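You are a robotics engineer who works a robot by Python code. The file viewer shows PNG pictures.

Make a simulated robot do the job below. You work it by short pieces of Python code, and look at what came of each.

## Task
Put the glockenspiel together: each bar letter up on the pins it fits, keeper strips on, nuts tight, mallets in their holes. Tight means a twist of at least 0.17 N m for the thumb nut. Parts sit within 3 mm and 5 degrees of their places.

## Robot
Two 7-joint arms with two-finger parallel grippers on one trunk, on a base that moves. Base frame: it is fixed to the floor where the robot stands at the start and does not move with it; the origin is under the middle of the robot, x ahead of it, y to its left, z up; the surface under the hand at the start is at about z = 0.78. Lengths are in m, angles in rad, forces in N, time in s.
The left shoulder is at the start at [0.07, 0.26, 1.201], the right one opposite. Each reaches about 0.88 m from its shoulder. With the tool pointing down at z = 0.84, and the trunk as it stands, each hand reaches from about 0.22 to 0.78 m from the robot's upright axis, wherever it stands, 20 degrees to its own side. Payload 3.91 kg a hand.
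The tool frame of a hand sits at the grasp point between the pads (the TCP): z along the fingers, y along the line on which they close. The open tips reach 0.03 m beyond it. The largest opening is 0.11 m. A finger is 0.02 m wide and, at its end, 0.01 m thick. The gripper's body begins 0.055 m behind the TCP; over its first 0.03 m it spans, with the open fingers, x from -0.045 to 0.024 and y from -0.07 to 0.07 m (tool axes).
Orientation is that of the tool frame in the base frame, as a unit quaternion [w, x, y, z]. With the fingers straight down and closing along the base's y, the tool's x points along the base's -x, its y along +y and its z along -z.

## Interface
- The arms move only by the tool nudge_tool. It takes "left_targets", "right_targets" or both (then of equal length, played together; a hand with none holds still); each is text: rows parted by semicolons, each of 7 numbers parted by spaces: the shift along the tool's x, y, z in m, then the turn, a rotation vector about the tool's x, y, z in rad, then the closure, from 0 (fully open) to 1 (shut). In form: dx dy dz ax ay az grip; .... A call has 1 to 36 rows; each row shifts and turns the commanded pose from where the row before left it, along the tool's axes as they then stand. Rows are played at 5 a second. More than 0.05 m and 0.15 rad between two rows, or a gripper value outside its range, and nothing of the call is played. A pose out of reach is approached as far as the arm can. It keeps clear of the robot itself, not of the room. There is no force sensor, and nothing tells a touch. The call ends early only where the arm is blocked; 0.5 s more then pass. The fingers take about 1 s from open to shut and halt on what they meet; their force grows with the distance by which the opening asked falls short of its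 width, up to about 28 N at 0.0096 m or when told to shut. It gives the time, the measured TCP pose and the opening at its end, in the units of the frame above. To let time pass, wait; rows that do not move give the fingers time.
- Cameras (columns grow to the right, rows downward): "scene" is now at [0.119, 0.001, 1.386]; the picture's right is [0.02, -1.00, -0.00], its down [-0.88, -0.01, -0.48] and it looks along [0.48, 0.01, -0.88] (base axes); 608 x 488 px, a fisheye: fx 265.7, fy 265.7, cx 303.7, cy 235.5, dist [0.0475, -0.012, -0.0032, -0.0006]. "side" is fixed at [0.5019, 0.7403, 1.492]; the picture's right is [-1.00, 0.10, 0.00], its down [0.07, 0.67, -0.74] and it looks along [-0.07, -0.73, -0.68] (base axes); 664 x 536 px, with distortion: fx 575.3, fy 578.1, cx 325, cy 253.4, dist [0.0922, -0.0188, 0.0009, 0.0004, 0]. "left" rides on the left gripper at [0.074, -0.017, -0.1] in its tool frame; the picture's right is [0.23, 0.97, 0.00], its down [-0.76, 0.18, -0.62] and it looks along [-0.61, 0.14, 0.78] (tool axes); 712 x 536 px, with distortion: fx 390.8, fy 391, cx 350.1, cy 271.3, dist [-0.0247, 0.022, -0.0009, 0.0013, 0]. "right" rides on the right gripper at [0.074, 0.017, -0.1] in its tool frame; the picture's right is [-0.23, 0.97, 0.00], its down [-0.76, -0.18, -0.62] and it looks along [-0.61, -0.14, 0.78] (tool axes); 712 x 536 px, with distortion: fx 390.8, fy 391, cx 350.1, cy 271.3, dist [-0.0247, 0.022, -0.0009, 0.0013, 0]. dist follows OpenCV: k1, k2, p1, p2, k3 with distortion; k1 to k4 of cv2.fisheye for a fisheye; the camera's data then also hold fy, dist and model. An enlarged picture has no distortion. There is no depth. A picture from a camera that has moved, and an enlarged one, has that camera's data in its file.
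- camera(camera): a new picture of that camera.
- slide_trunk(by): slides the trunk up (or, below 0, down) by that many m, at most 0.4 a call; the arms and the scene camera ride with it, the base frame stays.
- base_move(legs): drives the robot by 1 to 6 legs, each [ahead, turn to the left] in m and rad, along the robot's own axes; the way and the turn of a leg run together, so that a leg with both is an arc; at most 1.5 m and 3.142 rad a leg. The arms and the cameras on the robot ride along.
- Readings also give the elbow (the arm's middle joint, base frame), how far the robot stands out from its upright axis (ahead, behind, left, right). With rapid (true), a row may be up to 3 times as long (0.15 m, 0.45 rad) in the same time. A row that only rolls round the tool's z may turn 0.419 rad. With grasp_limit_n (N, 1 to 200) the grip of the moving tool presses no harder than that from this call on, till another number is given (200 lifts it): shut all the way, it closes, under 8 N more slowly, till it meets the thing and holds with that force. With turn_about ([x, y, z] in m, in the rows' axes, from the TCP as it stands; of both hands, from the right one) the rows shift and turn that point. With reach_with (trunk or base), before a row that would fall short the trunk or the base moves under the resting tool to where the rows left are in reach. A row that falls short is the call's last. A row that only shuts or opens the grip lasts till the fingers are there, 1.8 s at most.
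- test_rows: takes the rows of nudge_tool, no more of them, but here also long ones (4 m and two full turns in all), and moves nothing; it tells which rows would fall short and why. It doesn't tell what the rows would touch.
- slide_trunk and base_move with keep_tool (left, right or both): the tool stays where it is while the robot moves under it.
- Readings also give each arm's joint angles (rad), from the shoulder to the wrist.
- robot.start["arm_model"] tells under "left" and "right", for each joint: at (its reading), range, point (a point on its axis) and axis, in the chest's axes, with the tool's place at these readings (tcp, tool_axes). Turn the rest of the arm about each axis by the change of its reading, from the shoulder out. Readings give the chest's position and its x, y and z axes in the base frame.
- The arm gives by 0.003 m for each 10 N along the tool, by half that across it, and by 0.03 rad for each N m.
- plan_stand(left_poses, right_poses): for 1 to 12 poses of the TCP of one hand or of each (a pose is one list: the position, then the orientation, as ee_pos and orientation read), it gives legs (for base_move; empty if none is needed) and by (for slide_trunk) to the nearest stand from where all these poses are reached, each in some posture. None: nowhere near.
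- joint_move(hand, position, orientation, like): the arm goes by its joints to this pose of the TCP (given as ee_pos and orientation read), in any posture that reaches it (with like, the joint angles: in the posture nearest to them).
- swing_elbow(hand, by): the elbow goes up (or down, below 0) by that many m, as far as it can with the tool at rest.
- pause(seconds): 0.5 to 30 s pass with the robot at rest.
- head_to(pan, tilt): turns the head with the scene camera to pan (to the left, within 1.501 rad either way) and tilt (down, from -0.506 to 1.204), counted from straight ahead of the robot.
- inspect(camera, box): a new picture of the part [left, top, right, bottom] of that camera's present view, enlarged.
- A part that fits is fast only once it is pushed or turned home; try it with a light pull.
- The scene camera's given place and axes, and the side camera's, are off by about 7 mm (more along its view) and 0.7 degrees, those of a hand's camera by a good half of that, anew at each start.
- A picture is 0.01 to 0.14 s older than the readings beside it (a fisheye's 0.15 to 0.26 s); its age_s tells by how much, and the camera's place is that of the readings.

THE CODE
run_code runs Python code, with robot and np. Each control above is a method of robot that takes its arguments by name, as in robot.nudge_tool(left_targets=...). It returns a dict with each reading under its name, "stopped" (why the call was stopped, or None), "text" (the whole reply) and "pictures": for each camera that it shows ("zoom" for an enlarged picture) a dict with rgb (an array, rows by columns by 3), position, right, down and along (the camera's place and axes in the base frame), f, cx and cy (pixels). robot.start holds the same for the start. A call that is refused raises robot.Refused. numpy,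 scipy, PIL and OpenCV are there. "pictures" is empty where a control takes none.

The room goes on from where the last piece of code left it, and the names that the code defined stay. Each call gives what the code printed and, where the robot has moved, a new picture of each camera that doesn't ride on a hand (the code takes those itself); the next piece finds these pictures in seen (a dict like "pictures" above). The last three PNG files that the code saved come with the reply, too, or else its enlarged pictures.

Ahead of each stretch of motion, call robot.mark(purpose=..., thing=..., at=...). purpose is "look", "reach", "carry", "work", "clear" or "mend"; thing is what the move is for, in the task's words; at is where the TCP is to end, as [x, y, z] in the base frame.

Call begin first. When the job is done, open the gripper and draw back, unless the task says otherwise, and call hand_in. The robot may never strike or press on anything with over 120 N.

Request:
begin()

```text
The code runs in /workdir/runs/start0.
time_s: 0.0
left_ee_pos: [0.5904, 0.103, 1.1023]
left_orientation: [0.001, 0.001, 1.0, 0.0]
left_grip_width: 0.1099
left_joint angles: [2.044, 0.105, -1.911, 1.246, -1.459, 0.536, 2.662]
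left_elbow: [0.4101, 0.2733, 1.3636]
right_ee_pos: [0.2561, -0.1866, 1.2189]
right_orientation: [0.0, 0.001, 1.0, 0.0]
right_grip_width: 0.11
right_joint angles: [2.552, 0.618, -1.422, 2.51, -1.141, 1.016, -2.51]
right_elbow: [0.2482, -0.4528, 1.4723]
trunk travel left (down, up): [-0.711, 0.229]
robot x, y, heading: [-0.0029, 0.0007, 0.002]
stands out: [0.642, 0.284, 0.348, 0.523]
chest position: [0.0006, -0.0005, 1.2004]
chest axes: [[1.0, 0.0, -0.0002], [0.0, 1.0, 0.0001], [0.0002, -0.0001, 1.0]]
head pan, tilt: [0.016, 1.073]
at 0 s; pictures: scene, side
```

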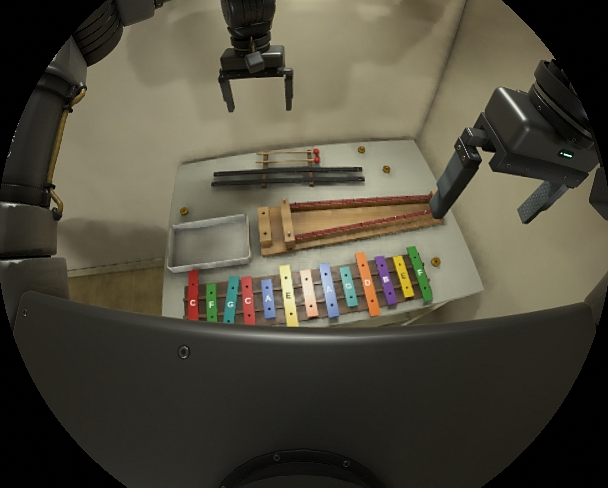

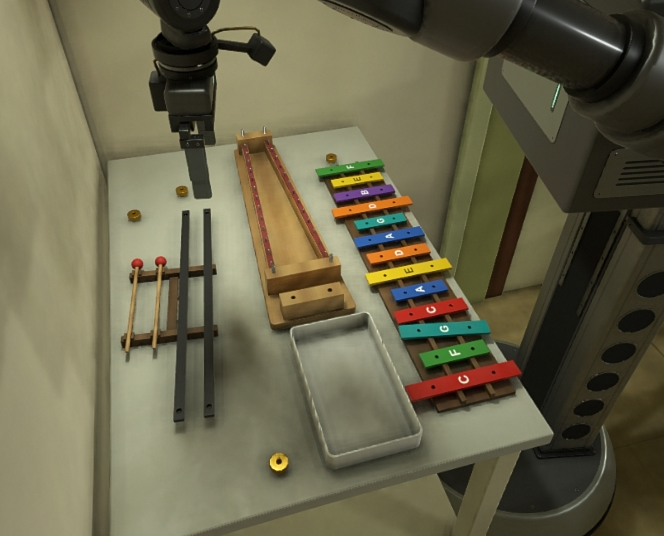

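```python
import numpy as np, cv2, json
from PIL import Image
print({k:v for k,v in robot.start.items() if k not in('pictures',)})
for k,p in robot.start['pictures'].items(): print(k,{a:b for a,b in p.items() if a!='rgb'})
def sv(p,n): Image.fromarray(p['rgb']).save(n)
r=robot.inspect(camera='scene',box=[150,120,500,340]); print({a:b for a,b in r['pictures']['zoom'].items() if a!='rgb'}, r['pictures']['zoom']['rgb'].shape); sv(r['pictures']['zoom'],'a.png')
r=robot.camera(camera='left'); sv(r['pictures']['left'],'b.png')
r=robot.camera(camera='right'); sv(r['pictures']['right'],'c.png')
```

```text
{'stopped': None, 'text': 'time_s: 0.0\nleft_ee_pos: [0.5904, 0.103, 1.1023]\nleft_orientation: [0.001, 0.001, 1.0, 0.0]\nleft_grip_width: 0.1099\nleft_joint angles: [2.044, 0.105, -1.911, 1.246, -1.459, 0.536, 2.662]\nleft_elbow: [0.4101, 0.2733, 1.3636]\nright_ee_pos: [0.2561, -0.1866, 1.2189]\nright_orientation: [0.0, 0.001, 1.0, 0.0]\nright_grip_width: 0.11\nright_joint angles: [2.552, 0.618, -1.422, 2.51, -1.141, 1.016, -2.51]\nright_elbow: [0.2482, -0.4528, 1.4723]\ntrunk travel left (down, up): [-0.711, 0.229]\nrobot x, y, heading: [-0.0029, 0.0007, 0.002]\nstands out: [0.642, 0.284, 0.348, 0.523]\nchest position: [0.0006, -0.0005, 1.2004]\nchest axes: [[1.0, 0.0, -0.0002], [0.0, 1.0, 0.0001], [0.0002, -0.0001, 1.0]]\nhead pan, tilt: [0.016, 1.073]', 'time_s': 0.0, 'left_ee_pos': [0.5904, 0.103, 1.1023], 'left_orientation': [0.001, 0.001, 1.0, 0.0], 'left_grip_width': 0.1099, 'left_joint angles': [2.044, 0.105, -1.911, 1.246, -1.459, 0.536, 2.662], 'left_elbow': [0.4101, 0.2733, 1.3636], 'right_ee_pos': [0.2561, -0.1866, 1.2189], 'right_orientation': [0.0, 0.001, 1.0, 0.0], 'right_grip_width': 0.11, 'right_joint angles': [2.552, 0.618, -1.422, 2.51, -1.141, 1.016, -2.51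], 'right_elbow': [0.2482, -0.4528, 1.4723], 'trunk travel left (down, up)': [-0.711, 0.229], 'robot x, y, heading': [-0.0029, 0.0007, 0.002], 'stands out': [0.642, 0.284, 0.348, 0.523], 'chest position': [0.0006, -0.0005, 1.2004], 'chest axes': [[1.0, 0.0, -0.0002], [0.0, 1.0, 0.0001], [0.0002, -0.0001, 1.0]], 'head pan, tilt': [0.016, 1.073], 'arm_model': {'left': {'at': [2.04413, 0.1042, -1.91166, 1.24617, -1.45997, 0.53547, 2.6611], 'range': [[-1.15192, 2.96706], [-0.40143, 2.56563], [-2.56563, 2.56563], [0.03491, 2.51327], [-1.46608, 1.46608], [-2.00713, 2.00713], [-3.00197, 3.00197]], 'point': [[0.0698, 0.1879, 0.0001], [0.0698, 0.2603, 0.0001], [0.1703, 0.2721, 0.0515], [0.4122, 0.2705, 0.1638], [0.554, 0.0844, 0.1576], [0.5891, 0.1027, 0.091], [0.5892, 0.1027, 0.036]], 'axis': [[0.0, -1.0, 0.0001], [-0.456, 0.0001, 0.89], [-0.8852, -0.104, -0.4535], [0.3988, 0.3323, -0.8547], [-0.7625, -0.3975, -0.5104], [-0.4621, 0.8868, -0.0002], [-0.0002, 0.0001, 1.0]], 'slides': [False, False, False, False, False, False, False], 'tcp': [0.5892, 0.1026, -0.099], 'tool_axes': [[-1.0, 0.0001, -0.0002], [0.0001, 1.0, -0.0001], [0.0002, -0.0001, -1.0]]}, 'right': {'at': [2.5515, 0.61697, -1.42244, 2.50996, -1.14127, 1.01543, -2.50943], 'range': [[-1.15192, 2.96706], [-0.40143, 2.56563], [-2.56563, 2.56563], [0.03491, 2.51327], [-1.46608, 1.46608], [-2.00713, 2.00713], [-3.00197, 3.00197]], 'point': [[0.0698, -0.1877, 0.0001], [0.0698, -0.26, 0.0001], [0.1213, -0.3257, 0.0771], [0.2476, -0.454, 0.2739], [0.2026, -0.2255, 0.2497], [0.2558, -0.1865, 0.2089], [0.2558, -0.1864, 0.1539]], 'axis': [[0.0, -1.0, 0.0001], [0.831, 0.0, -0.5563], [0.4537, -0.5785, 0.6778], [-0.8694, -0.1205, 0.4792], [0.4257, 0.3095, 0.8503], [-0.5901, 0.8073, 0.0016], [0.0, 0.002, -1.0]], 'slides': [False, False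, False, False, False, False, False], 'tcp': [0.2558, -0.1861, 0.0189], 'tool_axes': [[-1.0, 0.0011, 0.0], [0.0011, 1.0, 0.002], [0.0, 0.002, -1.0]]}}}
scene {'position': array([1.190e-01, 1.000e-03, 1.386e+00]), 'right': array([ 1.610e-02, -9.999e-01, -1.000e-04]), 'down': array([-0.879 , -0.0141, -0.4766]), 'along': array([ 0.4765,  0.0077, -0.8791]), 'f': 265.7, 'cx': 303.7, 'cy': 235.5, 'fy': 265.7, 'dist': array([ 0.0475, -0.012 , -0.0032, -0.0006]), 'model': 'fisheye', 'age_s': 0.171}
right {'position': array([ 0.1822, -0.1692,  1.3178]), 'right': array([0.2286, 0.9735, 0.0028]), 'down': array([ 0.7613, -0.1805,  0.6227]), 'along': array([ 0.6067, -0.1402, -0.7825]), 'f': 390.8, 'cx': 350.1, 'cy': 271.3, 'fy': 391.0, 'dist': array([-0.0247,  0.022 , -0.0009,  0.0013,  0.    ]), 'model': 'radial', 'age_s': 0.035}
left {'position': array([0.5167, 0.0869, 1.204 ]), 'right': array([-0.2281,  0.9737,  0.001 ]), 'down': array([0.7621, 0.1779, 0.6225]), 'along': array([ 0.6059,  0.1428, -0.7826]), 'f': 390.8, 'cx': 350.1, 'cy': 271.3, 'fy': 391.0, 'dist': array([-0.0247,  0.022 , -0.0009,  0.0013,  0.    ]), 'model': 'radial', 'age_s': 0.036}
side {'position': array([0.5019, 0.7403, 1.492 ]), 'right': array([-0.9951,  0.0984,  0.    ]), 'down': array([ 0.0665,  0.6726, -0.737 ]), 'along': array([-0.0725, -0.7334, -0.6759]), 'f': 575.3, 'cx': 325.0, 'cy': 253.4, 'fy': 578.1, 'dist': array([ 0.0922, -0.0188,  0.0009,  0.0004,  0.    ]), 'model': 'radial', 'age_s': 0.025}
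{'position': array([1.190e-01, 1.000e-03, 1.386e+00]), 'right': array([ 1.610e-02, -9.999e-01, -1.000e-04]), 'down': array([-0.879 , -0.0141, -0.4766]), 'along': array([ 0.4765,  0.0077, -0.8791]), 'f': 371.0, 'cx': 254.4, 'cy': 315.1, 'age_s': 0.171} (608, 608, 3)
at 0 s; pictures: a.png, b.png, c.png
```

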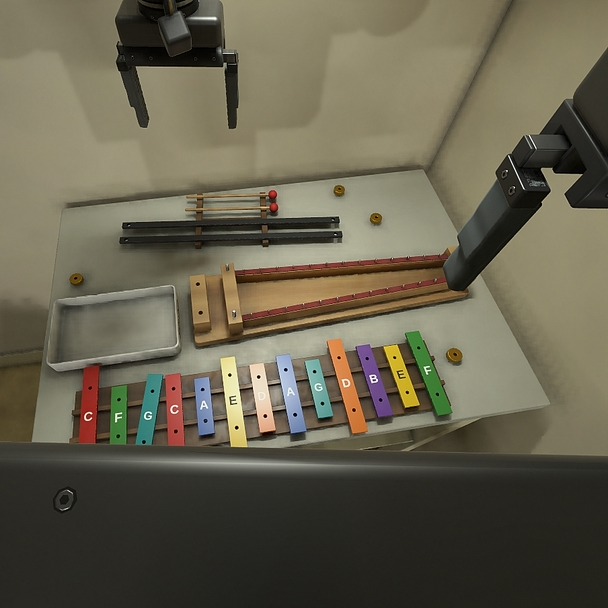

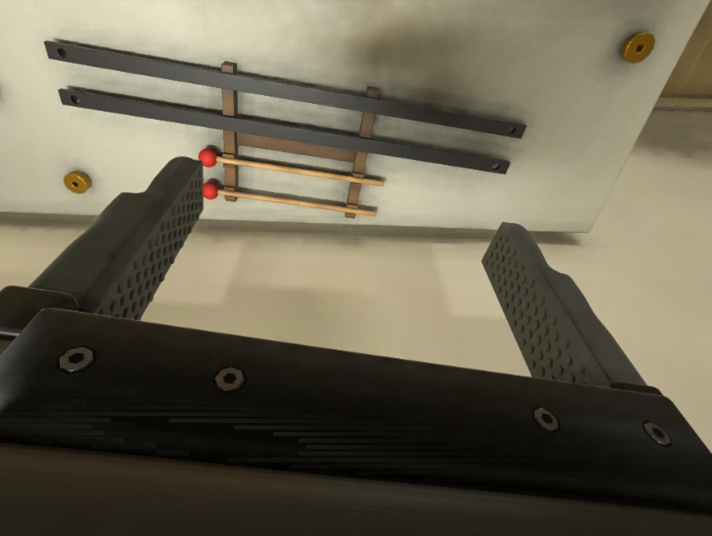

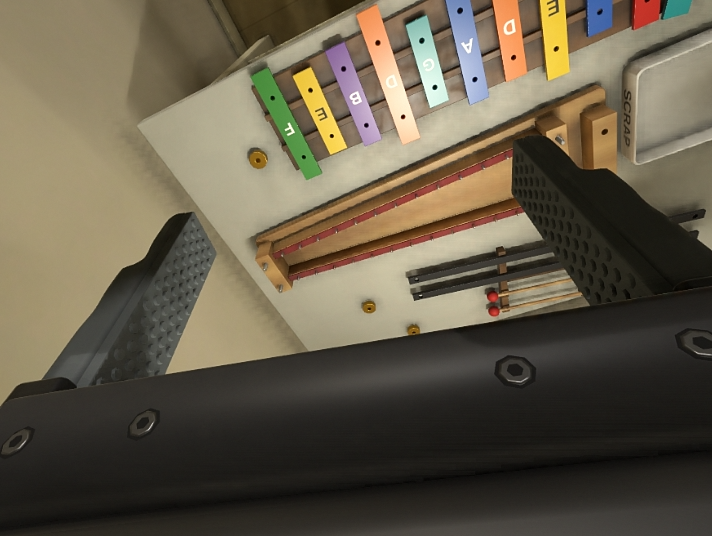

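```python
Z={}
def zoom(cam,box,name):
    r=robot.inspect(camera=cam,box=box); p=r['pictures']['zoom']; Z[name]=p; sv(p,name+'.png'); print(name,p['rgb'].shape,p['f'],p['cx'],p['cy']); return p
zoom('side',[200,110,380,340],'s1')
zoom('side',[300,140,440,290],'s2')
zoom('side',[350,260,540,430],'s3')
```

```text
s1 (536, 664, 3) 1353.5 413.8 333.9
s2 (536, 664, 3) 2072.2 170.5 405.1
s3 (536, 664, 3) 1840.1 -47.3 -20.6
at 0 s; pictures: s1.png, s2.png, s3.png
```

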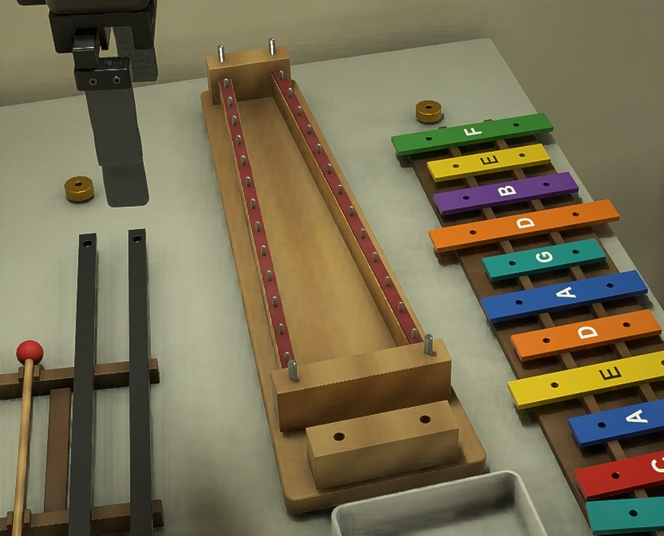

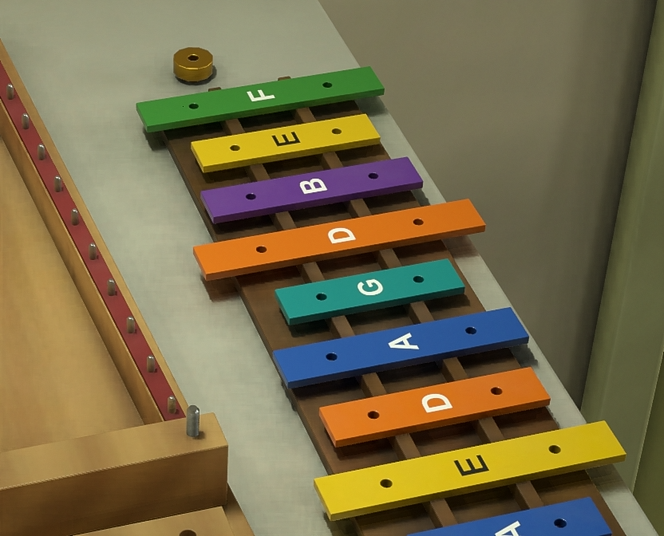

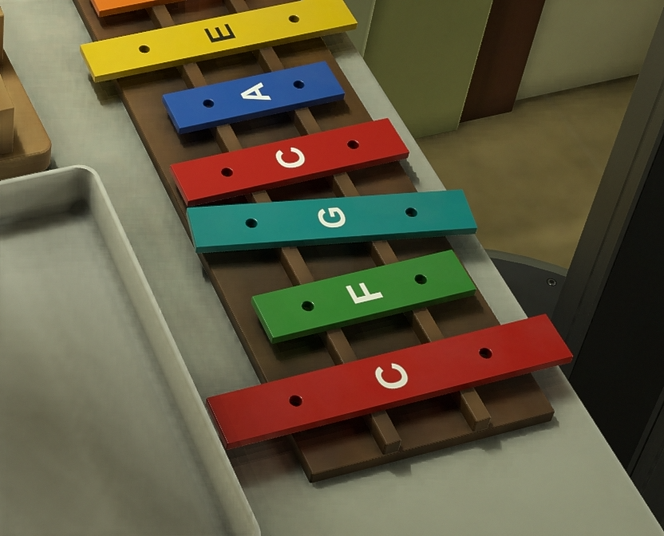

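```python
zoom('side',[225,115,315,190],'s4')
zoom('side',[240,170,330,245],'s5')
zoom('side',[255,230,365,330],'s6')
```

```text
s4 (536, 664, 3) 4158.1 728.1 991.0
s5 (536, 664, 3) 4139.8 619.0 596.1
s6 (536, 664, 3) 3104.0 412.7 125.7
at 0 s; pictures: s4.png, s5.png, s6.png
```

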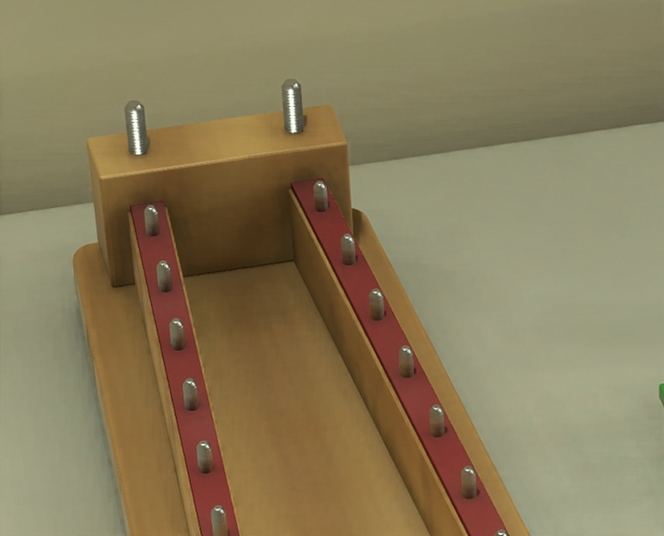

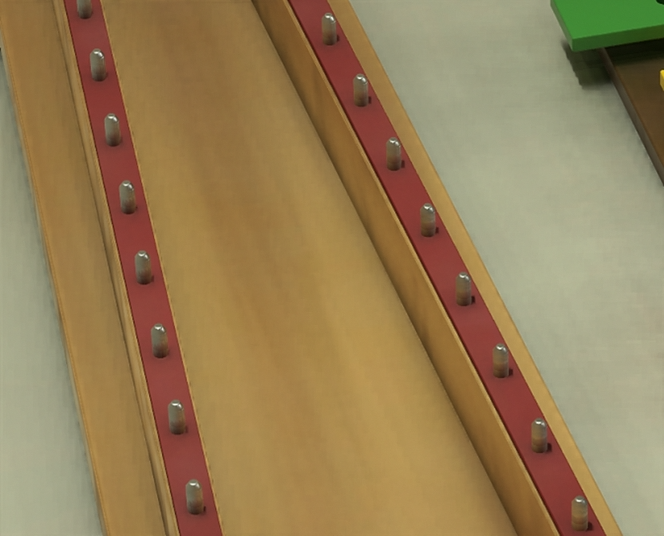

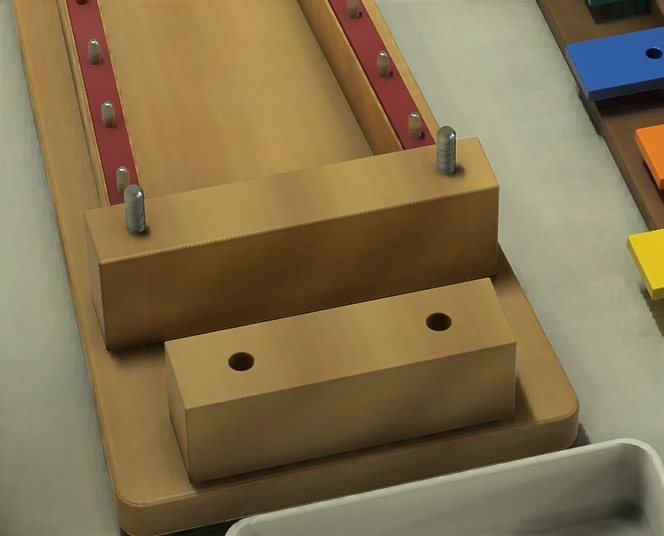

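```python
zoom('side',[110,170,230,300],'s7')
zoom('side',[110,300,240,430],'s8')
zoom('side',[245,430,315,490],'s9')
```

```text
s7 (536, 664, 3) 2393.9 970.8 344.0
s8 (536, 664, 3) 2407.8 952.5 -191.4
s9 (536, 664, 3) 5329.2 744.6 -1611.3
at 0 s; pictures: s7.png, s8.png, s9.png
```

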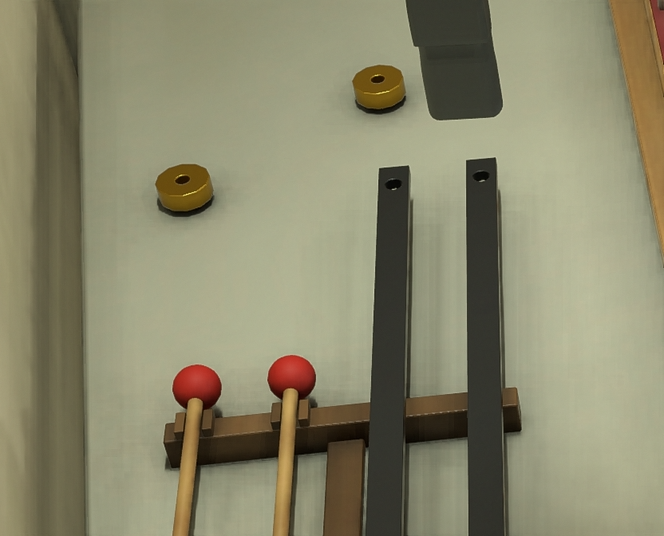

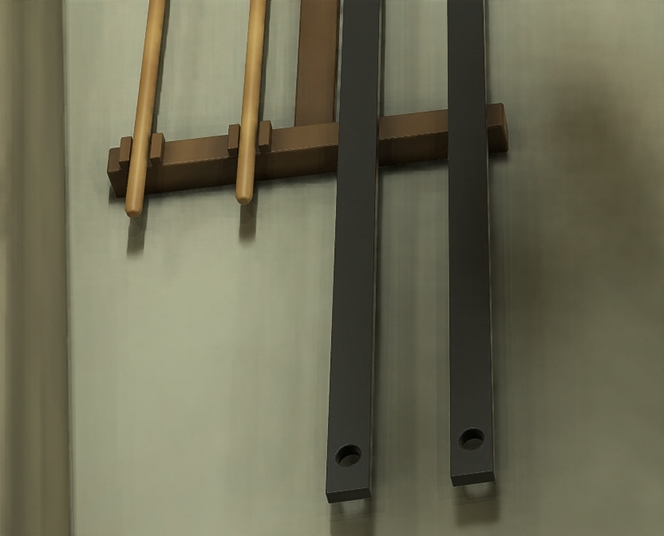

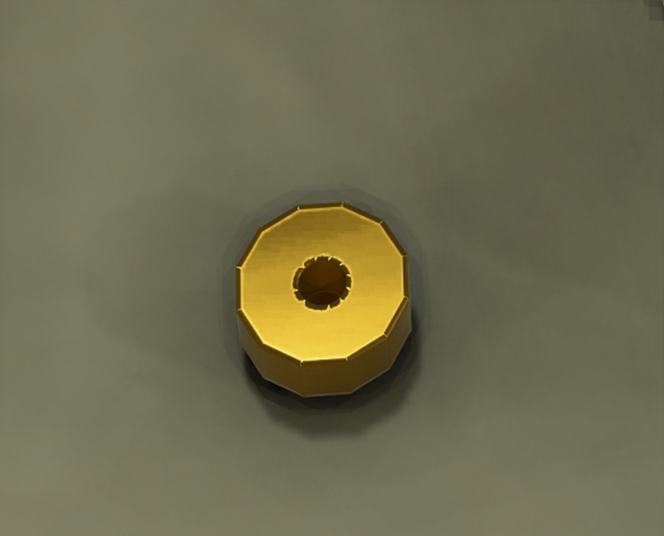

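```python
zoom('scene',[250,175,350,275],'c1')
zoom('scene',[345,165,455,275],'c2')
zoom('scene',[175,240,285,335],'c3')
```

```text
c1 (608, 608, 3) 1574.3 327.0 368.8
c2 (608, 608, 3) 1245.4 -195.1 387.8
c3 (608, 608, 3) 1282.8 698.5 22.6
at 0 s; pictures: c1.png, c2.png, c3.png
```

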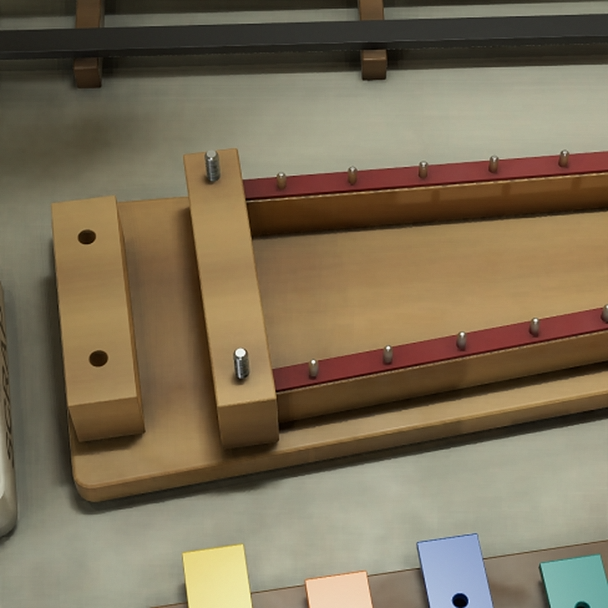

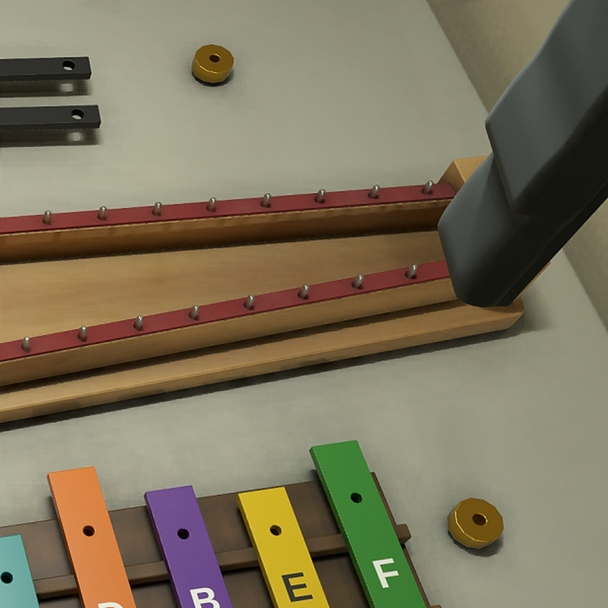

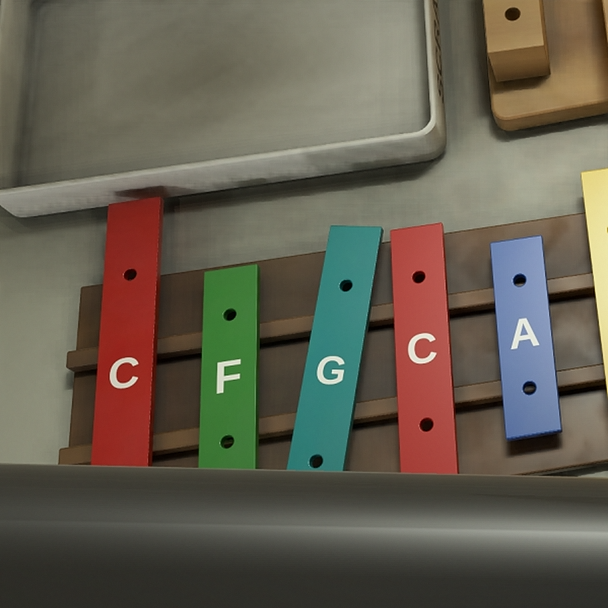

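```python
zoom('scene',[265,240,365,335],'c4')
zoom('scene',[345,230,445,325],'c5')
zoom('scene',[200,120,320,220],'c6')
```

```text
c4 (608, 608, 3) 1531.0 233.8 -12.9
c5 (608, 608, 3) 1363.3 -213.6 59.4
c6 (608, 608, 3) 1218.2 528.7 633.9
at 0 s; pictures: c4.png, c5.png, c6.png
```

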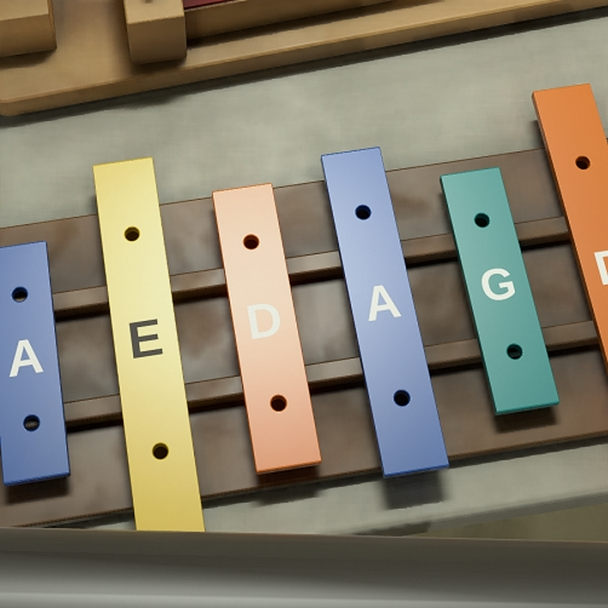

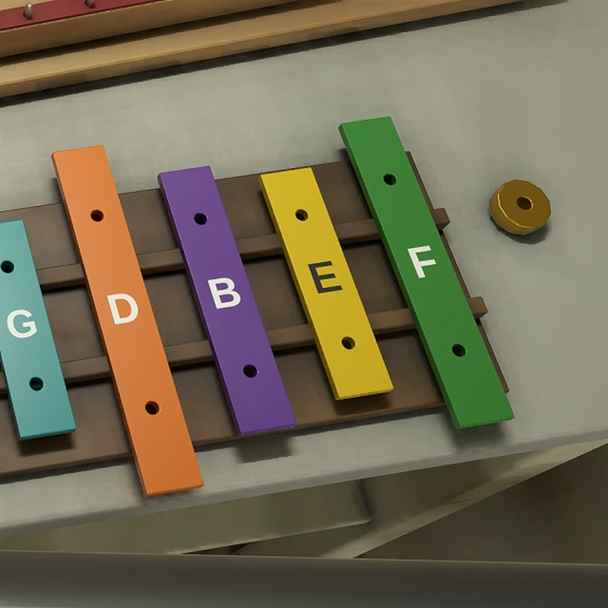

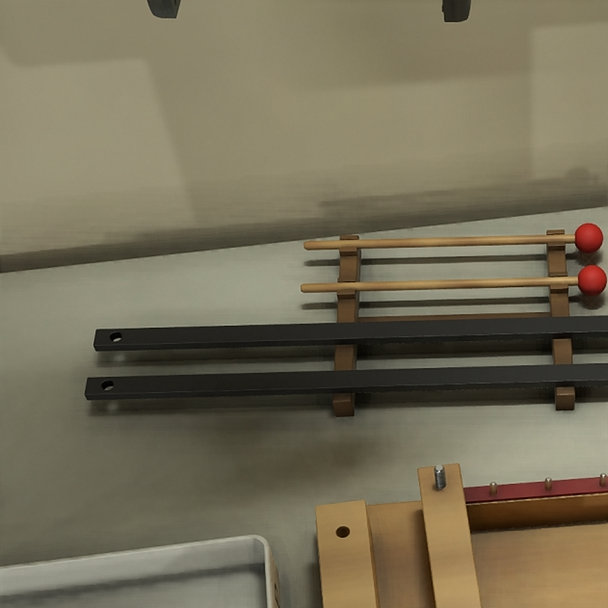

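```python
zoom('right',[230,0,450,190],'r1')
zoom('right',[230,190,450,345],'r2')
zoom('right',[430,0,650,190],'r3')
```

```text
r1 (539, 712, 3) 1100.4 385.6 767.8
r2 (539, 712, 3) 1260.9 389.2 281.5
r3 (539, 712, 3) 1102.3 -181.3 768.1
at 0 s; pictures: r1.png, r2.png, r3.png
```

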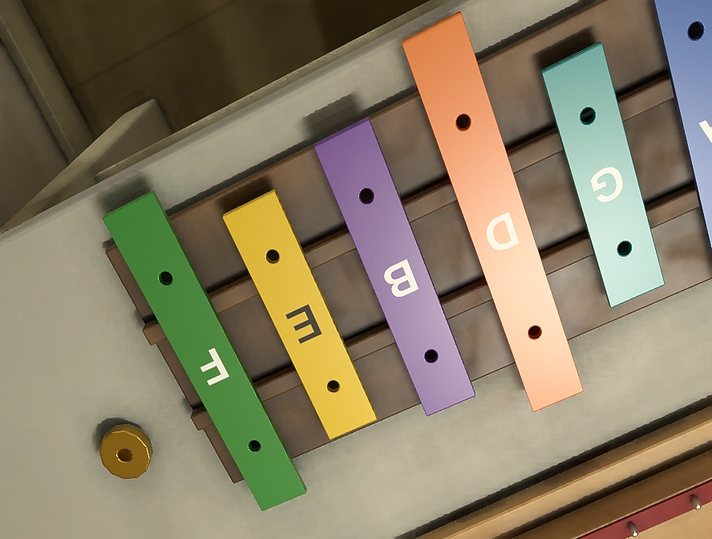

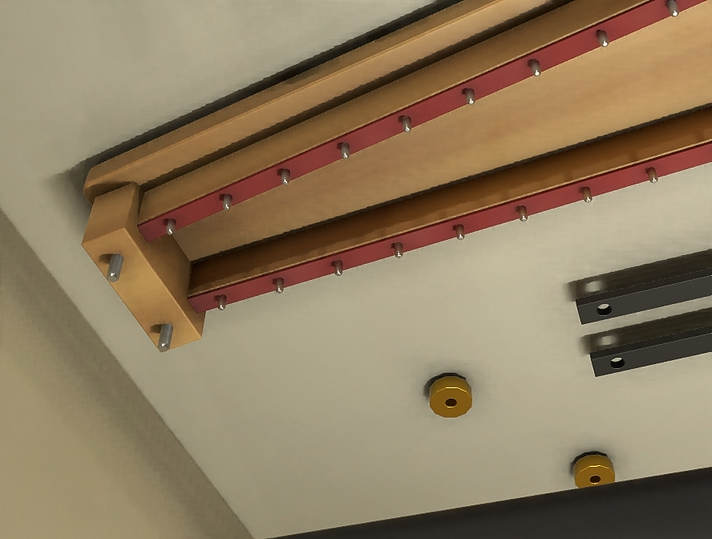

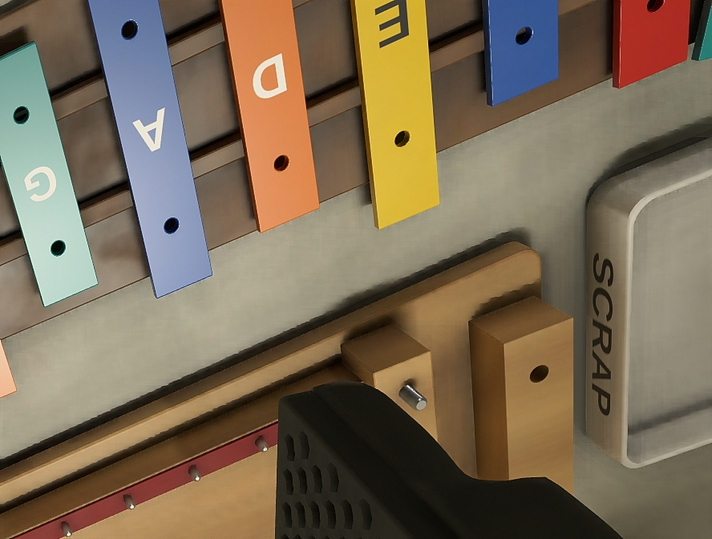

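```python
zoom('left',[30,20,270,220],'l1')
zoom('left',[320,60,560,240],'l2')
zoom('scene',[295,120,405,220],'c7')
```

```text
l1 (539, 712, 3) 1046.3 895.9 676.2
l2 (539, 712, 3) 1154.6 89.7 628.8
c7 (608, 608, 3) 1329.3 45.9 663.1
at 0 s; pictures: l1.png, l2.png, c7.png
```

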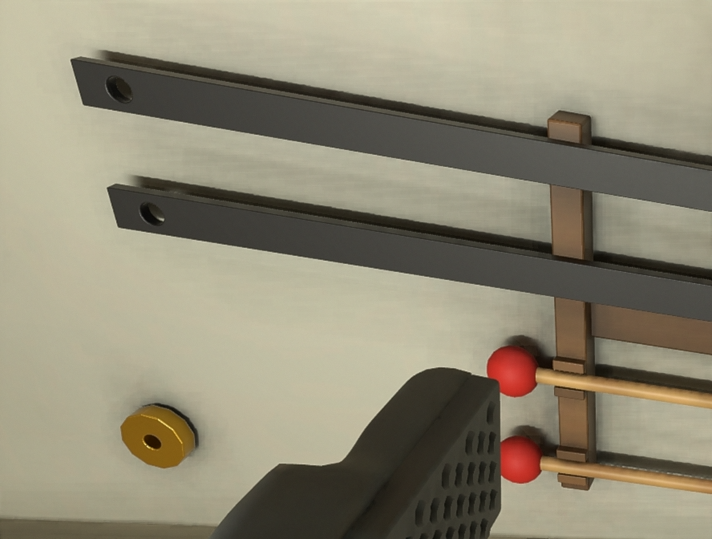

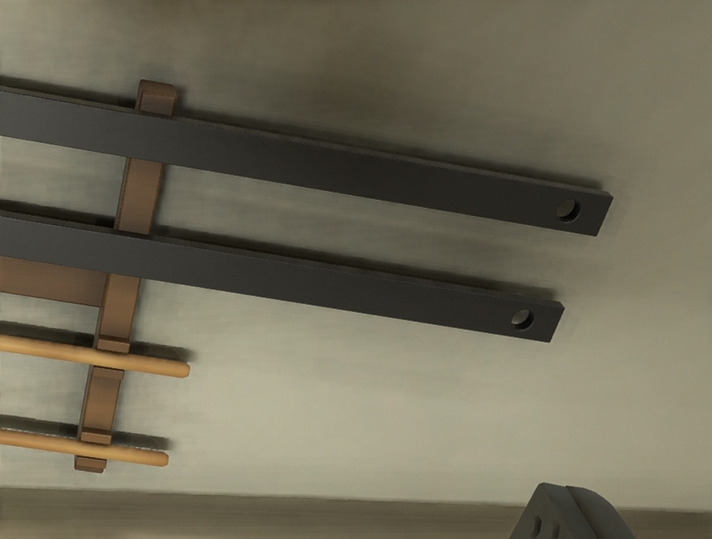

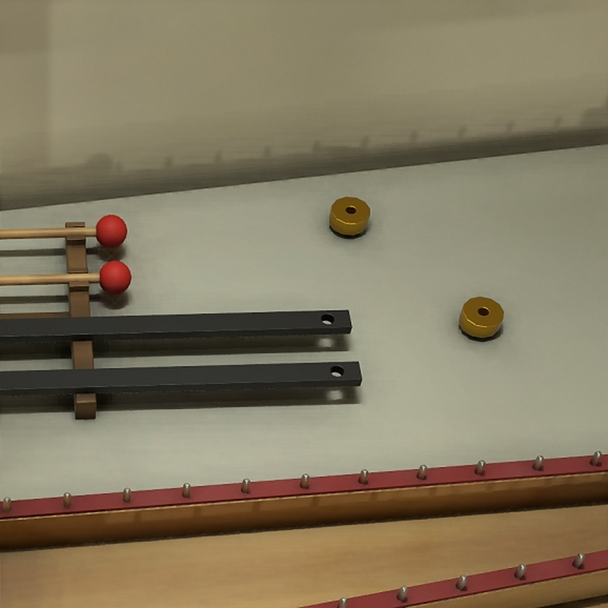

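```python
from scipy.spatial.transform import Rotation as Rot
from scipy.optimize import least_squares
from scipy import ndimage as ndi
def refine_hole(img,u,v,R=14,thr=None):
    u0,v0=int(round(u)),int(round(v))
    H,W=img.shape[:2]
    x0,x1,y0,y1=max(0,u0-R),min(W,u0+R+1),max(0,v0-R),min(H,v0+R+1)
    w=img[y0:y1,x0:x1].astype(float)
    yy,xx=np.mgrid[y0:y1,x0:x1]
    rr=np.hypot(xx-u,yy-v)
    ring=(rr>R*0.8)&(rr<=R)
    bg=np.median(w[ring],axis=0)
    g=w.max(2); gb=bg.max()
    dk=np.percentile(g[rr<R*0.6],8)
    m=(g<(gb+dk)/2)&(rr<R*0.9)
    lab,n=ndi.label(m)
    if n==0: return None
    k=np.argmax(ndi.sum(m,lab,range(1,n+1)))+1
    pts=np.c_[xx[lab==k],yy[lab==k]].astype(np.float32)
    hull=cv2.convexHull(pts); M=cv2.moments(hull)
    return np.array([M['m10']/M['m00'],M['m01']/M['m00']])
obs=[]
def addh(im,d,ref=True):
    for k,(u,v) in d.items():
        q=refine_hole(Z[im]['rgb'],u,v) if ref else np.array([u,v],float)
        if q is None or np.hypot(q[0]-u,q[1]-v)>3: print('bad',im,k,q,u,v); q=np.array([u,v],float)
        obs.append((im,k,q,0.6 if ref else 1.5))
addh('s2',dict(F1f=(194,106),F1n=(327,85),E2f=(235,148),E2n=(336,131),B1f=(251,196),B1n=(373,176),D1f=(261,249),D1n=(418,222),G2f=(321,297),G2n=(418,279),A1f=(331,356),A1n=(471,330),D2f=(373,415),D2n=(496,391),E1f=(386,483),E1n=(554,449)))
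addh('s3',dict(E1f=(144,49),E1n=(294,19),A2f=(208,103),A2n=(299,85),C2f=(227,172),C2n=(353,145),G1f=(251,223),G1n=(411,212),F2f=(307,306),F2n=(420,279),C1f=(296,401),C1n=(486,353)))
addh('c3',dict(C1f=(130,274),F2f=(230,315),F2n=(227,442),G1f=(346,286),C2f=(419,277),C2n=(427,425),A2f=(519,280),A2n=(529,388)))
addh('c4',dict(A2f=(20,294),A2n=(31,423),E1f=(132,234),E1n=(160,451),D2f=(251,242),D2n=(278,403),A1f=(363,212),A1n=(402,398),G2f=(482,220),G2n=(514,351),D1f=(583,162)))
addh('c5',dict(G2n=(36,384),D1f=(97,216),D1n=(152,408),B1f=(201,219),B1n=(250,371),E2f=(301,215),E2n=(348,343),F1f=(389,179),F1n=(459,350)))
addh('r1',dict(F1n=(166,278),F1f=(255,446),E2n=(273,256),E2f=(333,386),B1n=(366,196),B1f=(431,356),D1n=(463,122),D1f=(535,332),G2n=(588,115),G2f=(625,248),A1n=(696,31)))
addh('r3',dict(G2n=(21,115),G2f=(58,248),A1n=(129,29),A1f=(171,225),D2f=(281,163),E1f=(402,139),A2f=(523,35),MHn=(539,373)))
addh('c1',dict(MHf=(87,237),MHn=(98,358)))
addh('s6',dict(MHf=(241,361),MHn=(439,322)),False)
addh('c5',dict(N1=(524,203)),False); addh('r1',dict(N1=(124,455)),False); addh('s2',dict(N1=(193,58)),False)
addh('c7',dict(N2=(483,312),N3=(350,210),KfR=(328,319),KnR=(337,371),MBf=(111,231),MBn=(115,277)),False)
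addh('s7',dict(N2=(378,79),N3=(182,180),KfR=(393,184),KnR=(481,176),MBf=(197,386),MBn=(292,377)),False)
addh('r2',dict(N2=(451,402),N3=(595,479),KnR=(604,309),KfR=(617,362)),False)
addh('l1',dict(N3=(152,442),KnR=(119,90),KfR=(152,214),MBn=(512,371)),False)
addh('l2',dict(KnL=(568,210),KfL=(522,319),MTn=(188,371),MTf=(167,460)),False)
addh('s8',dict(KnL=(471,438),KfL=(348,455),MTn=(244,200),MTf=(133,212)),False)
addh('c6',dict(KnL=(108,385),KfL=(115,337),MTn=(302,288),MTf=(305,245)),False)
addh('s9',dict(N4=(322,282)),False)
# stud tops (dome centres), pin dome centres
addh('s6',dict(SLf=(134,192),SLn=(446,133)),False); addh('c1',dict(SLf=(211,155),SLn=(241,354)),False); addh('r3',dict(SLn=(420,404)),False)
addh('s4',dict(SRf=(135,108),SRn=(291,87)),False); addh('r2',dict(SRn=(112,276),SRf=(164,346)),False)
pins={'c1':{'Pf0':(281,177),'Pf1':(352,171),'Pf2':(423,166),'Pf3':(494,160),'Pf4':(565,155),'Pn0':(314,364),'Pn1':(388,350),'Pn2':(462,336),'Pn3':(535,322)},
'c2':{'Pf5':(48,215),'Pf6':(103,210),'Pf7':(158,206),'Pf8':(213,202),'Pf9':(267,197),'Pf10':(322,193),'Pf11':(376,189),'Pf12':(430,184),'Pn5':(27,341),'Pn6':(84,330),'Pn7':(140,320),'Pn8':(196,309),'Pn9':(251,299),'Pn10':(306,289),'Pn11':(361,279),'Pn12':(414,268)},
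's4':{'Pf12':(151,211),'Pf11':(163,267),'Pf10':(176,324),'Pf9':(190,384),'Pf8':(204,447),'Pf7':(218,512),'Pn12':(320,187),'Pn11':(348,240),'Pn10':(376,295),'Pn9':(406,352),'Pn8':(437,411),'Pn7':(469,473)},
's5':{'Pf9':(97,55),'Pf8':(112,120),'Pf7':(127,187),'Pf6':(143,257),'Pf5':(159,330),'Pf4':(176,407),'Pf3':(194,486),'Pn9':(329,20),'Pn8':(360,81),'Pn7':(393,144),'Pn6':(428,210),'Pn5':(463,279),'Pn4':(500,351),'Pn3':(539,425),'Pn2':(580,503)},
's6':{'Pf2':(94,44),'Pf1':(108,106),'Pf0':(122,171),'Pn1':(383,56),'Pn0':(415,117)},
'r2':{'Pn12':(170,231),'Pn11':(227,206),'Pn10':(285,180),'Pn9':(345,154),'Pn8':(407,127),'Pn7':(471,99),'Pn6':(536,71),'Pn5':(604,42),'Pn4':(674,12),'Pf12':(221,306),'Pf11':(279,289),'Pf10':(338,271),'Pf9':(399,253),'Pf8':(461,235),'Pf7':(524,217),'Pf6':(589,198),'Pf5':(655,179)}}
for im,d in pins.items(): addh(im,d,False)
camof={'s':'side','c':'scene','r':'right','l':'left'}
def axes(p): return np.array([p['right'],p['down'],p['along']],float)
def ortho(A):
    U,S,Vt=np.linalg.svd(A); return U@Vt
def proj(p,X,corr=np.zeros(6)):
    A=ortho(axes(p)); c=(np.asarray(X)-p['position'])@A.T
    c=Rot.from_rotvec(corr[3:]).apply(c-corr[:3])
    return np.stack([p['f']*c[...,0]/c[...,2]+p['cx'],p['f']*c[...,1]/c[...,2]+p['cy']],-1)
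def ray(p,uv,corr=np.zeros(6)):
    A=ortho(axes(p)); d=np.array([(uv[0]-p['cx'])/p['f'],(uv[1]-p['cy'])/p['f'],1.])
    d=Rot.from_rotvec(corr[3:]).inv().apply(d)@A
    return p['position']+corr[:3]@A, d/np.linalg.norm(d)
def onz(p,uv,z,corr=np.zeros(6)):
    o,d=ray(p,uv,corr); return o+d*(z-o[2])/d[2]
names=sorted({o[1] for o in obs}); ix={n:i for i,n in enumerate(names)}
X0=np.array([[onz(Z[o[0]],o[2],0.8) for o in obs if o[1]==n][0] for n in names])
cams=['side','scene','right','left']; sig={'side':[.005,.005,.008]+[.008]*3,'scene':[.005,.005,.008]+[.008]*3,'right':[.003,.003,.004]+[.005]*3,'left':[.003,.003,.004]+[.005]*3}
barn=['C1','D1','E1','F1','G1','A1','B1','C2','D2','E2','F2','G2','A2']
def res(x):
    C={c:x[6*i:6*i+6] for i,c in enumerate(cams)}; X=x[24:].reshape(-1,3); r=[]
    for im in {o[0] for o in obs}:
        oo=[o for o in obs if o[0]==im]
        q=proj(Z[im],X[[ix[o[1]] for o in oo]],C[camof[im[0]]])
        r.append(((q-np.array([o[2] for o in oo]))/np.array([o[3] for o in oo])[:,None]).ravel())
    for c in cams: r.append(C[c]/sig[c])
    for grp in ([n for n in names if n[:2] in barn],[n for n in names if n[0]=='P'],[n for n in names if n[0]=='N'],[n for n in names if n[0]=='S'],[n for n in names if n[0]=='K']):
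        z=X[[ix[n] for n in grp],2]; r.append((z-z.mean())/0.0003)
    return np.concatenate(r)
s=least_squares(res,np.r_[np.zeros(24),X0.ravel()],loss='soft_l1',x_scale=0.001)
print(s.cost,np.sqrt(np.mean(s.fun**2)))
CC={c:s.x[6*i:6*i+6] for i,c in enumerate(cams)}; PT={n:s.x[24:].reshape(-1,3)[ix[n]] for n in names}
np.set_printoptions(precision=4,suppress=True,linewidth=160)
for c in cams: print(c,CC[c])
for i,b in enumerate(barn):
    d=PT[b+'f']-PT[b+'n']; e=PT['Pf%d'%i]-PT['Pn%d'%i]
    print(b,(PT[b+'f']+PT[b+'n'])/2,round(np.linalg.norm(d),4),round(np.degrees(np.arctan2(d[1],d[0])),1),'| pins',(PT['Pf%d'%i]+PT['Pn%d'%i])/2,round(np.linalg.norm(e),4),round(np.degrees(np.arctan2(e[1],e[0])),1))
for n in names:
    if n[0] in 'NKMS': print(n,PT[n])
```

```text
1070.7179745136134 8.733308890456824
side [ 0.0014 -0.0031 -0.0065 -0.0019 -0.006   0.004 ]
scene [-0.0016  0.0039 -0.011  -0.0088  0.0052  0.0072]
right [ 0.0006  0.0027  0.0051  0.0035 -0.0056 -0.0035]
left [-0.0003 -0.0018  0.0008 -0.0009  0.0011 -0.0101]
C1 [0.2478 0.2698 0.8022] 0.0949 10.5 | pins [0.4689 0.0243 0.8338] 0.0949 10.2
D1 [ 0.3134 -0.1435  0.8022] 0.0909 10.2 | pins [ 0.4744 -0.0062  0.8339] 0.0911 10.2
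E1 [0.2795 0.042  0.8023] 0.0874 10.3 | pins [ 0.4763 -0.0224  0.8338] 0.0942 -8.0
F1 [ 0.3387 -0.2826  0.8022] 0.0837 10.2 | pins [ 0.4801 -0.0386  0.8337] 0.0875 10.2
G1 [0.2514 0.1753 0.8022] 0.0804 -0.5 | pins [ 0.4846 -0.0821  0.8337] 0.0939 25.8
A1 [ 0.2965 -0.0508  0.8023] 0.0764 10.3 | pins [ 0.491  -0.1131  0.8337] 0.08 -9.8
B1 [ 0.3218 -0.1899  0.8022] 0.0728 10.4 | pins [ 0.4964 -0.1438  0.8337] 0.0767 -10.7
C2 [0.2625 0.1348 0.8022] 0.0693 10.3 | pins [ 0.5064 -0.1886  0.8338] 0.0703 9.1
D2 [ 0.2879 -0.0044  0.8023] 0.0657 10.3 | pins [ 0.5117 -0.2193  0.8338] 0.0665 9.1
E2 [ 0.3302 -0.2363  0.8022] 0.0619 10.3 | pins [ 0.5172 -0.2499  0.8338] 0.0631 9.0
F2 [0.2475 0.2218 0.8022] 0.0584 10.3 | pins [ 0.5238 -0.2815  0.8338] 0.0585 9.3
G2 [ 0.3049 -0.0971  0.8023] 0.0547 10.3 | pins [ 0.5292 -0.312   0.8338] 0.0549 9.2
A2 [0.271  0.0885 0.8022] 0.0513 10.3 | pins [ 0.5348 -0.3427  0.8338] 0.0512 9.4
KfL [0.6504 0.2818 0.8016]
KfR [ 0.6757 -0.1499  0.8016]
KnL [0.6103 0.2793 0.8016]
KnR [ 0.6356 -0.1522  0.8016]
MBf [ 0.7481 -0.0217  0.7995]
MBn [ 0.7089 -0.0242  0.7992]
MHf [0.4833 0.1153 0.8321]
MHn [0.4238 0.1047 0.832 ]
MTf [0.737  0.1705 0.7993]
MTn [0.6979 0.1682 0.7988]
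N1 [ 0.3731 -0.3412  0.7926]
N2 [ 0.6919 -0.2465  0.7926]
N3 [ 0.7769 -0.174   0.7926]
N4 [0.5177 0.3639 0.7926]
SLf [0.5121 0.0622 0.8529]
SLn [0.4156 0.0448 0.8529]
SRf [ 0.5631 -0.3663  0.8528]
SRn [ 0.5163 -0.375   0.8527]
at 0 s; pictures: none, as the robot has not moved
```

```python
obs=[(o[0],(o[1][:2]+str(int(o[1][2:])-1)) if o[0]=='s5' else o[1],o[2],o[3]) for o in obs]
s=least_squares(res,np.r_[np.zeros(24),X0.ravel()],loss='soft_l1',x_scale=0.001)
print(s.cost,np.sqrt(np.mean(s.fun**2)))
CC={c:s.x[6*i:6*i+6] for i,c in enumerate(cams)}; PT={n:s.x[24:].reshape(-1,3)[ix[n]] for n in names}
for c in cams: print(c,CC[c])
for i,b in enumerate(barn):
    d=PT[b+'f']-PT[b+'n']; e=PT['Pf%d'%i]-PT['Pn%d'%i]
    print(b,(PT[b+'f']+PT[b+'n'])/2,round(np.linalg.norm(d),4),round(np.degrees(np.arctan2(d[1],d[0])),1),'| pins',(PT['Pf%d'%i]+PT['Pn%d'%i])/2,round(np.linalg.norm(e),4),round(np.degrees(np.arctan2(e[1],e[0])),1))
for n in names:
    if n[0] in 'NKMS': print(n,PT[n])
for o in obs:
    e=proj(Z[o[0]],PT[o[1]],CC[camof[o[0][0]]])-o[2]
    if np.hypot(*e)>1.8: print(o[0],o[1],e)
def oz(im,uv,z): return onz(Z[im],uv,z,CC[camof[im[0]]])
def tri(*a):
    A=np.zeros((3,3));b=np.zeros(3)
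    for im,uv in a:
        o,d=ray(Z[im],uv,CC[camof[im[0]]]); M=np.eye(3)-np.outer(d,d); A+=M;b+=M@o
    return np.linalg.solve(A,b)
zb=PT['A1f'][2]
c=[oz('c4',q,zb) for q in [(321,155),(380,148),(449,465),(385,473)]]
print('A1 corners',c,np.linalg.norm(c[0]-c[1]),np.linalg.norm(c[2]-c[3]),np.linalg.norm(c[1]-c[2]))
```

```text
342.8732816515683 4.654231461176534
side [ 0.0026 -0.0009 -0.0041 -0.0044 -0.0048  0.0031]
scene [-0.0029  0.0026 -0.0113 -0.0074  0.0025  0.0073]
right [ 0.0002  0.0042  0.0047  0.0021 -0.005  -0.0036]
left [-0.0005 -0.0019  0.0004 -0.0015  0.0017 -0.0091]
C1 [0.2484 0.2694 0.8022] 0.0945 10.5 | pins [0.4689 0.0243 0.8347] 0.0947 10.2
D1 [ 0.3137 -0.1441  0.8022] 0.091 10.2 | pins [ 0.4743 -0.0062  0.8347] 0.0909 10.2
E1 [0.2799 0.0417 0.8023] 0.0873 10.3 | pins [ 0.4798 -0.0369  0.8347] 0.0872 10.2
F1 [ 0.339  -0.2835  0.8022] 0.0838 10.3 | pins [ 0.4854 -0.0675  0.8347] 0.0835 10.1
G1 [0.252  0.175  0.8023] 0.0801 -0.5 | pins [ 0.4908 -0.0983  0.8347] 0.0798 9.9
A1 [ 0.2968 -0.0512  0.8023] 0.0765 10.2 | pins [ 0.4961 -0.1285  0.8348] 0.0765 10.0
B1 [ 0.3221 -0.1906  0.8022] 0.0728 10.4 | pins [ 0.5017 -0.1591  0.8347] 0.0728 10.1
C2 [0.263  0.1345 0.8022] 0.0692 10.2 | pins [ 0.5071 -0.1898  0.8347] 0.0693 9.8
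D2 [ 0.2883 -0.0047  0.8023] 0.0656 10.2 | pins [ 0.5126 -0.2205  0.8347] 0.0657 9.8
E2 [ 0.3305 -0.2371  0.8022] 0.0619 10.3 | pins [ 0.518  -0.2511  0.8348] 0.062 9.7
F2 [0.2481 0.2216 0.8023] 0.0583 10.3 | pins [ 0.5236 -0.2819  0.8347] 0.0584 9.4
G2 [ 0.3052 -0.0976  0.8023] 0.0547 10.3 | pins [ 0.5291 -0.3124  0.8347] 0.0549 9.4
A2 [0.2715 0.0882 0.8023] 0.0513 10.3 | pins [ 0.5346 -0.3432  0.8347] 0.0511 9.4
KfL [0.6499 0.281  0.8018]
KfR [ 0.6755 -0.1507  0.8018]
KnL [0.6098 0.2785 0.8018]
KnR [ 0.6355 -0.1531  0.8018]
MBf [ 0.7477 -0.0224  0.7998]
MBn [ 0.7086 -0.0248  0.7995]
MHf [0.4835 0.1148 0.8323]
MHn [0.4242 0.1043 0.8322]
MTf [0.7364 0.1697 0.7994]
MTn [0.6974 0.1675 0.799 ]
N1 [ 0.3732 -0.3421  0.7931]
N2 [ 0.6917 -0.2474  0.7931]
N3 [ 0.7766 -0.1748  0.7931]
N4 [0.5174 0.3634 0.7931]
SLf [0.512  0.0619 0.8531]
SLn [0.4159 0.0445 0.8531]
SRf [ 0.563  -0.3672  0.8531]
SRn [ 0.5163 -0.3759  0.853 ]
c2 Pn5 [ 55.754  -10.8938]
c2 Pn6 [ 54.9247 -10.5235]
c2 Pn7 [ 54.26   -10.8172]
c2 Pn8 [ 53.4977 -10.0326]
c2 Pn9 [ 53.1992 -10.2313]
c2 Pn10 [ 52.2029 -10.4542]
c2 Pn11 [ 50.6207 -10.3871]
c2 Pn12 [50.8348 -9.4682]
A1 corners [array([ 0.3591, -0.0274,  0.8023]), array([ 0.3628, -0.0521,  0.8023]), array([ 0.2343, -0.0752,  0.8023]), array([ 0.2308, -0.051 ,  0.8023])] 0.024938747218406696 0.024452895046788225 0.13058028265980157
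at 0 s; pictures: none, as the robot has not moved
```

```python
obs=[(o[0],(o[1][:2]+str(int(o[1][2:])-1)) if (o[0]=='c2' and o[1][:2]=='Pn') else o[1],o[2],o[3]) for o in obs]
s=least_squares(res,s.x,loss='soft_l1',x_scale=0.001)
print(s.cost,np.sqrt(np.mean(s.fun**2)))
CC={c:s.x[6*i:6*i+6] for i,c in enumerate(cams)}; PT={n:s.x[24:].reshape(-1,3)[ix[n]] for n in names}
for c in cams: print(c,CC[c])
zb=PT['A1f'][2]; print(zb,PT['Pf0'],PT['Pn0'],PT['Pf12'],PT['Pn12'])
O=(PT['Pf0']+PT['Pn0'])/2; E=(PT['Pf12']+PT['Pn12'])/2-O; E[2]=0; print(np.linalg.norm(E)/12); E/=np.linalg.norm(E); Fw=np.array([-E[1],E[0],0]); print(np.degrees(np.arctan2(Fw[1],Fw[0])))
def loc(X): return np.array([(X-O)@E,(X-O)@Fw,X[2]])
for n in ['SLf','SLn','SRf','SRn','MHf','MHn']: print(n,loc(PT[n]))
# big block top corners
for nm,a in dict(fl=[('s6',(99,263)),('c1',(184,155))],fr=[('s6',(85,210)),('c1',(238,149))],nl=[('s6',(499,186)),('c1',(219,405))],nr=[('s6',(478,138)),('c1',(276,399))],
   mfl=[('s6',(186,408)),('c1',(52,203))],mfr=[('s6',(165,341)),('c1',(115,197))],mnl=[('s6',(516,343)),('c1',(69,404))],mnr=[('s6',(490,278)),('c1',(139,398))],
   sb_nl=[('s4',(348,143)),('r2',(138,218))],sb_nr=[('s4',(331,105)),('r2',(83,243))],sb_fr=[('s4',(88,139)),('r2',(160,351))],sb_fl=[('s4',(100,178)),('r2',(201,340))],
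   pinbase=[('s4',(378,317)),('r2',(284,173))],pinbase2=[('s6',(110,123)),('c1',(352,183))],blockfoot=[('s6',(107,349))]*1+[('s6',(107,349))]).items():
    try: print(nm,loc(tri(*a)))
    except Exception as e: print(nm,e)
for nm,im,cs in [('C1','s3',[(207,398),(548,315),(573,355),(224,444)]),('A2','c3',[(491,241),(541,236),(561,432),(506,437)]),('F1','c5',[(340,123),(390,117),(513,416),(459,425)])]:
    c=[oz(im,q,zb) for q in cs]; print(nm,[round(np.linalg.norm(c[i]-c[(i+1)%4]),4) for i in range(4)],np.mean(c,0),(PT[nm+'f']+PT[nm+'n'])/2)
zoom('side',[228,122,278,162],'s10'); zoom('side',[400,350,470,410],'s11'); zoom('side',[305,235,355,275],'s12')
```

```text
16.620716843819796 0.2775379168359793
side [ 0.0025 -0.0006 -0.0041 -0.0046 -0.005   0.003 ]
scene [-0.002   0.0022 -0.0113 -0.0066  0.0041  0.0067]
right [ 0.0003  0.0039  0.0046  0.0023 -0.0049 -0.0042]
left [-0.0004 -0.0019  0.0003 -0.0017  0.0017 -0.0094]
0.8024421018080666 [0.5153 0.0327 0.8348] [0.4221 0.016  0.8347] [ 0.5595 -0.3388  0.8348] [ 0.5093 -0.3477  0.8348]
0.031121103531622868
10.136399412965295
SLf [-0.0294  0.0491  0.8532]
SLn [-0.0293 -0.0486  0.8532]
SRf [0.402  0.0237 0.8532]
SRn [ 0.4023 -0.0239  0.8531]
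MHf [-0.0866  0.0304  0.8324]
MHn [-0.0866 -0.0298  0.8322]
fl [-0.0407  0.0629  0.8376]
fr [-0.017   0.0625  0.8377]
nl [-0.0406 -0.0623  0.838 ]
nr [-0.0176 -0.0626  0.8375]
mfl [-0.1     0.0501  0.8322]
mfr [-0.0725  0.0498  0.8319]
mnl [-0.1003 -0.0493  0.8318]
mnr [-0.072  -0.0502  0.8311]
sb_nl [ 0.3827 -0.0384  0.8405]
sb_nr [ 0.413  -0.0375  0.8385]
sb_fr [0.4144 0.0373 0.8376]
sb_fl [0.3909 0.038  0.8384]
pinbase [ 0.3119 -0.0291  0.8273]
pinbase2 [0.0311 0.045  0.8269]
blockfoot [-0.7172  0.1591  1.5111]
C1 [np.float64(0.1708), np.float64(0.0235), np.float64(0.1721), np.float64(0.0245)] [0.2483 0.27   0.8024] [0.2484 0.2696 0.8024]
A2 [np.float64(0.0241), np.float64(0.093), np.float64(0.0246), np.float64(0.0926)] [0.2712 0.088  0.8024] [0.2714 0.0883 0.8024]
F1 [np.float64(0.0251), np.float64(0.1463), np.float64(0.0246), np.float64(0.1471)] [ 0.3388 -0.283   0.8024] [ 0.3388 -0.2832  0.8024]
s10 (536, 664, 3) 7667.0 1287.3 1739.3
s11 (536, 664, 3) 5210.6 -655.7 -863.1
s12 (536, 664, 3) 7641.7 265.7 246.7
at 0 s; pictures: s10.png, s11.png, s12.png
```

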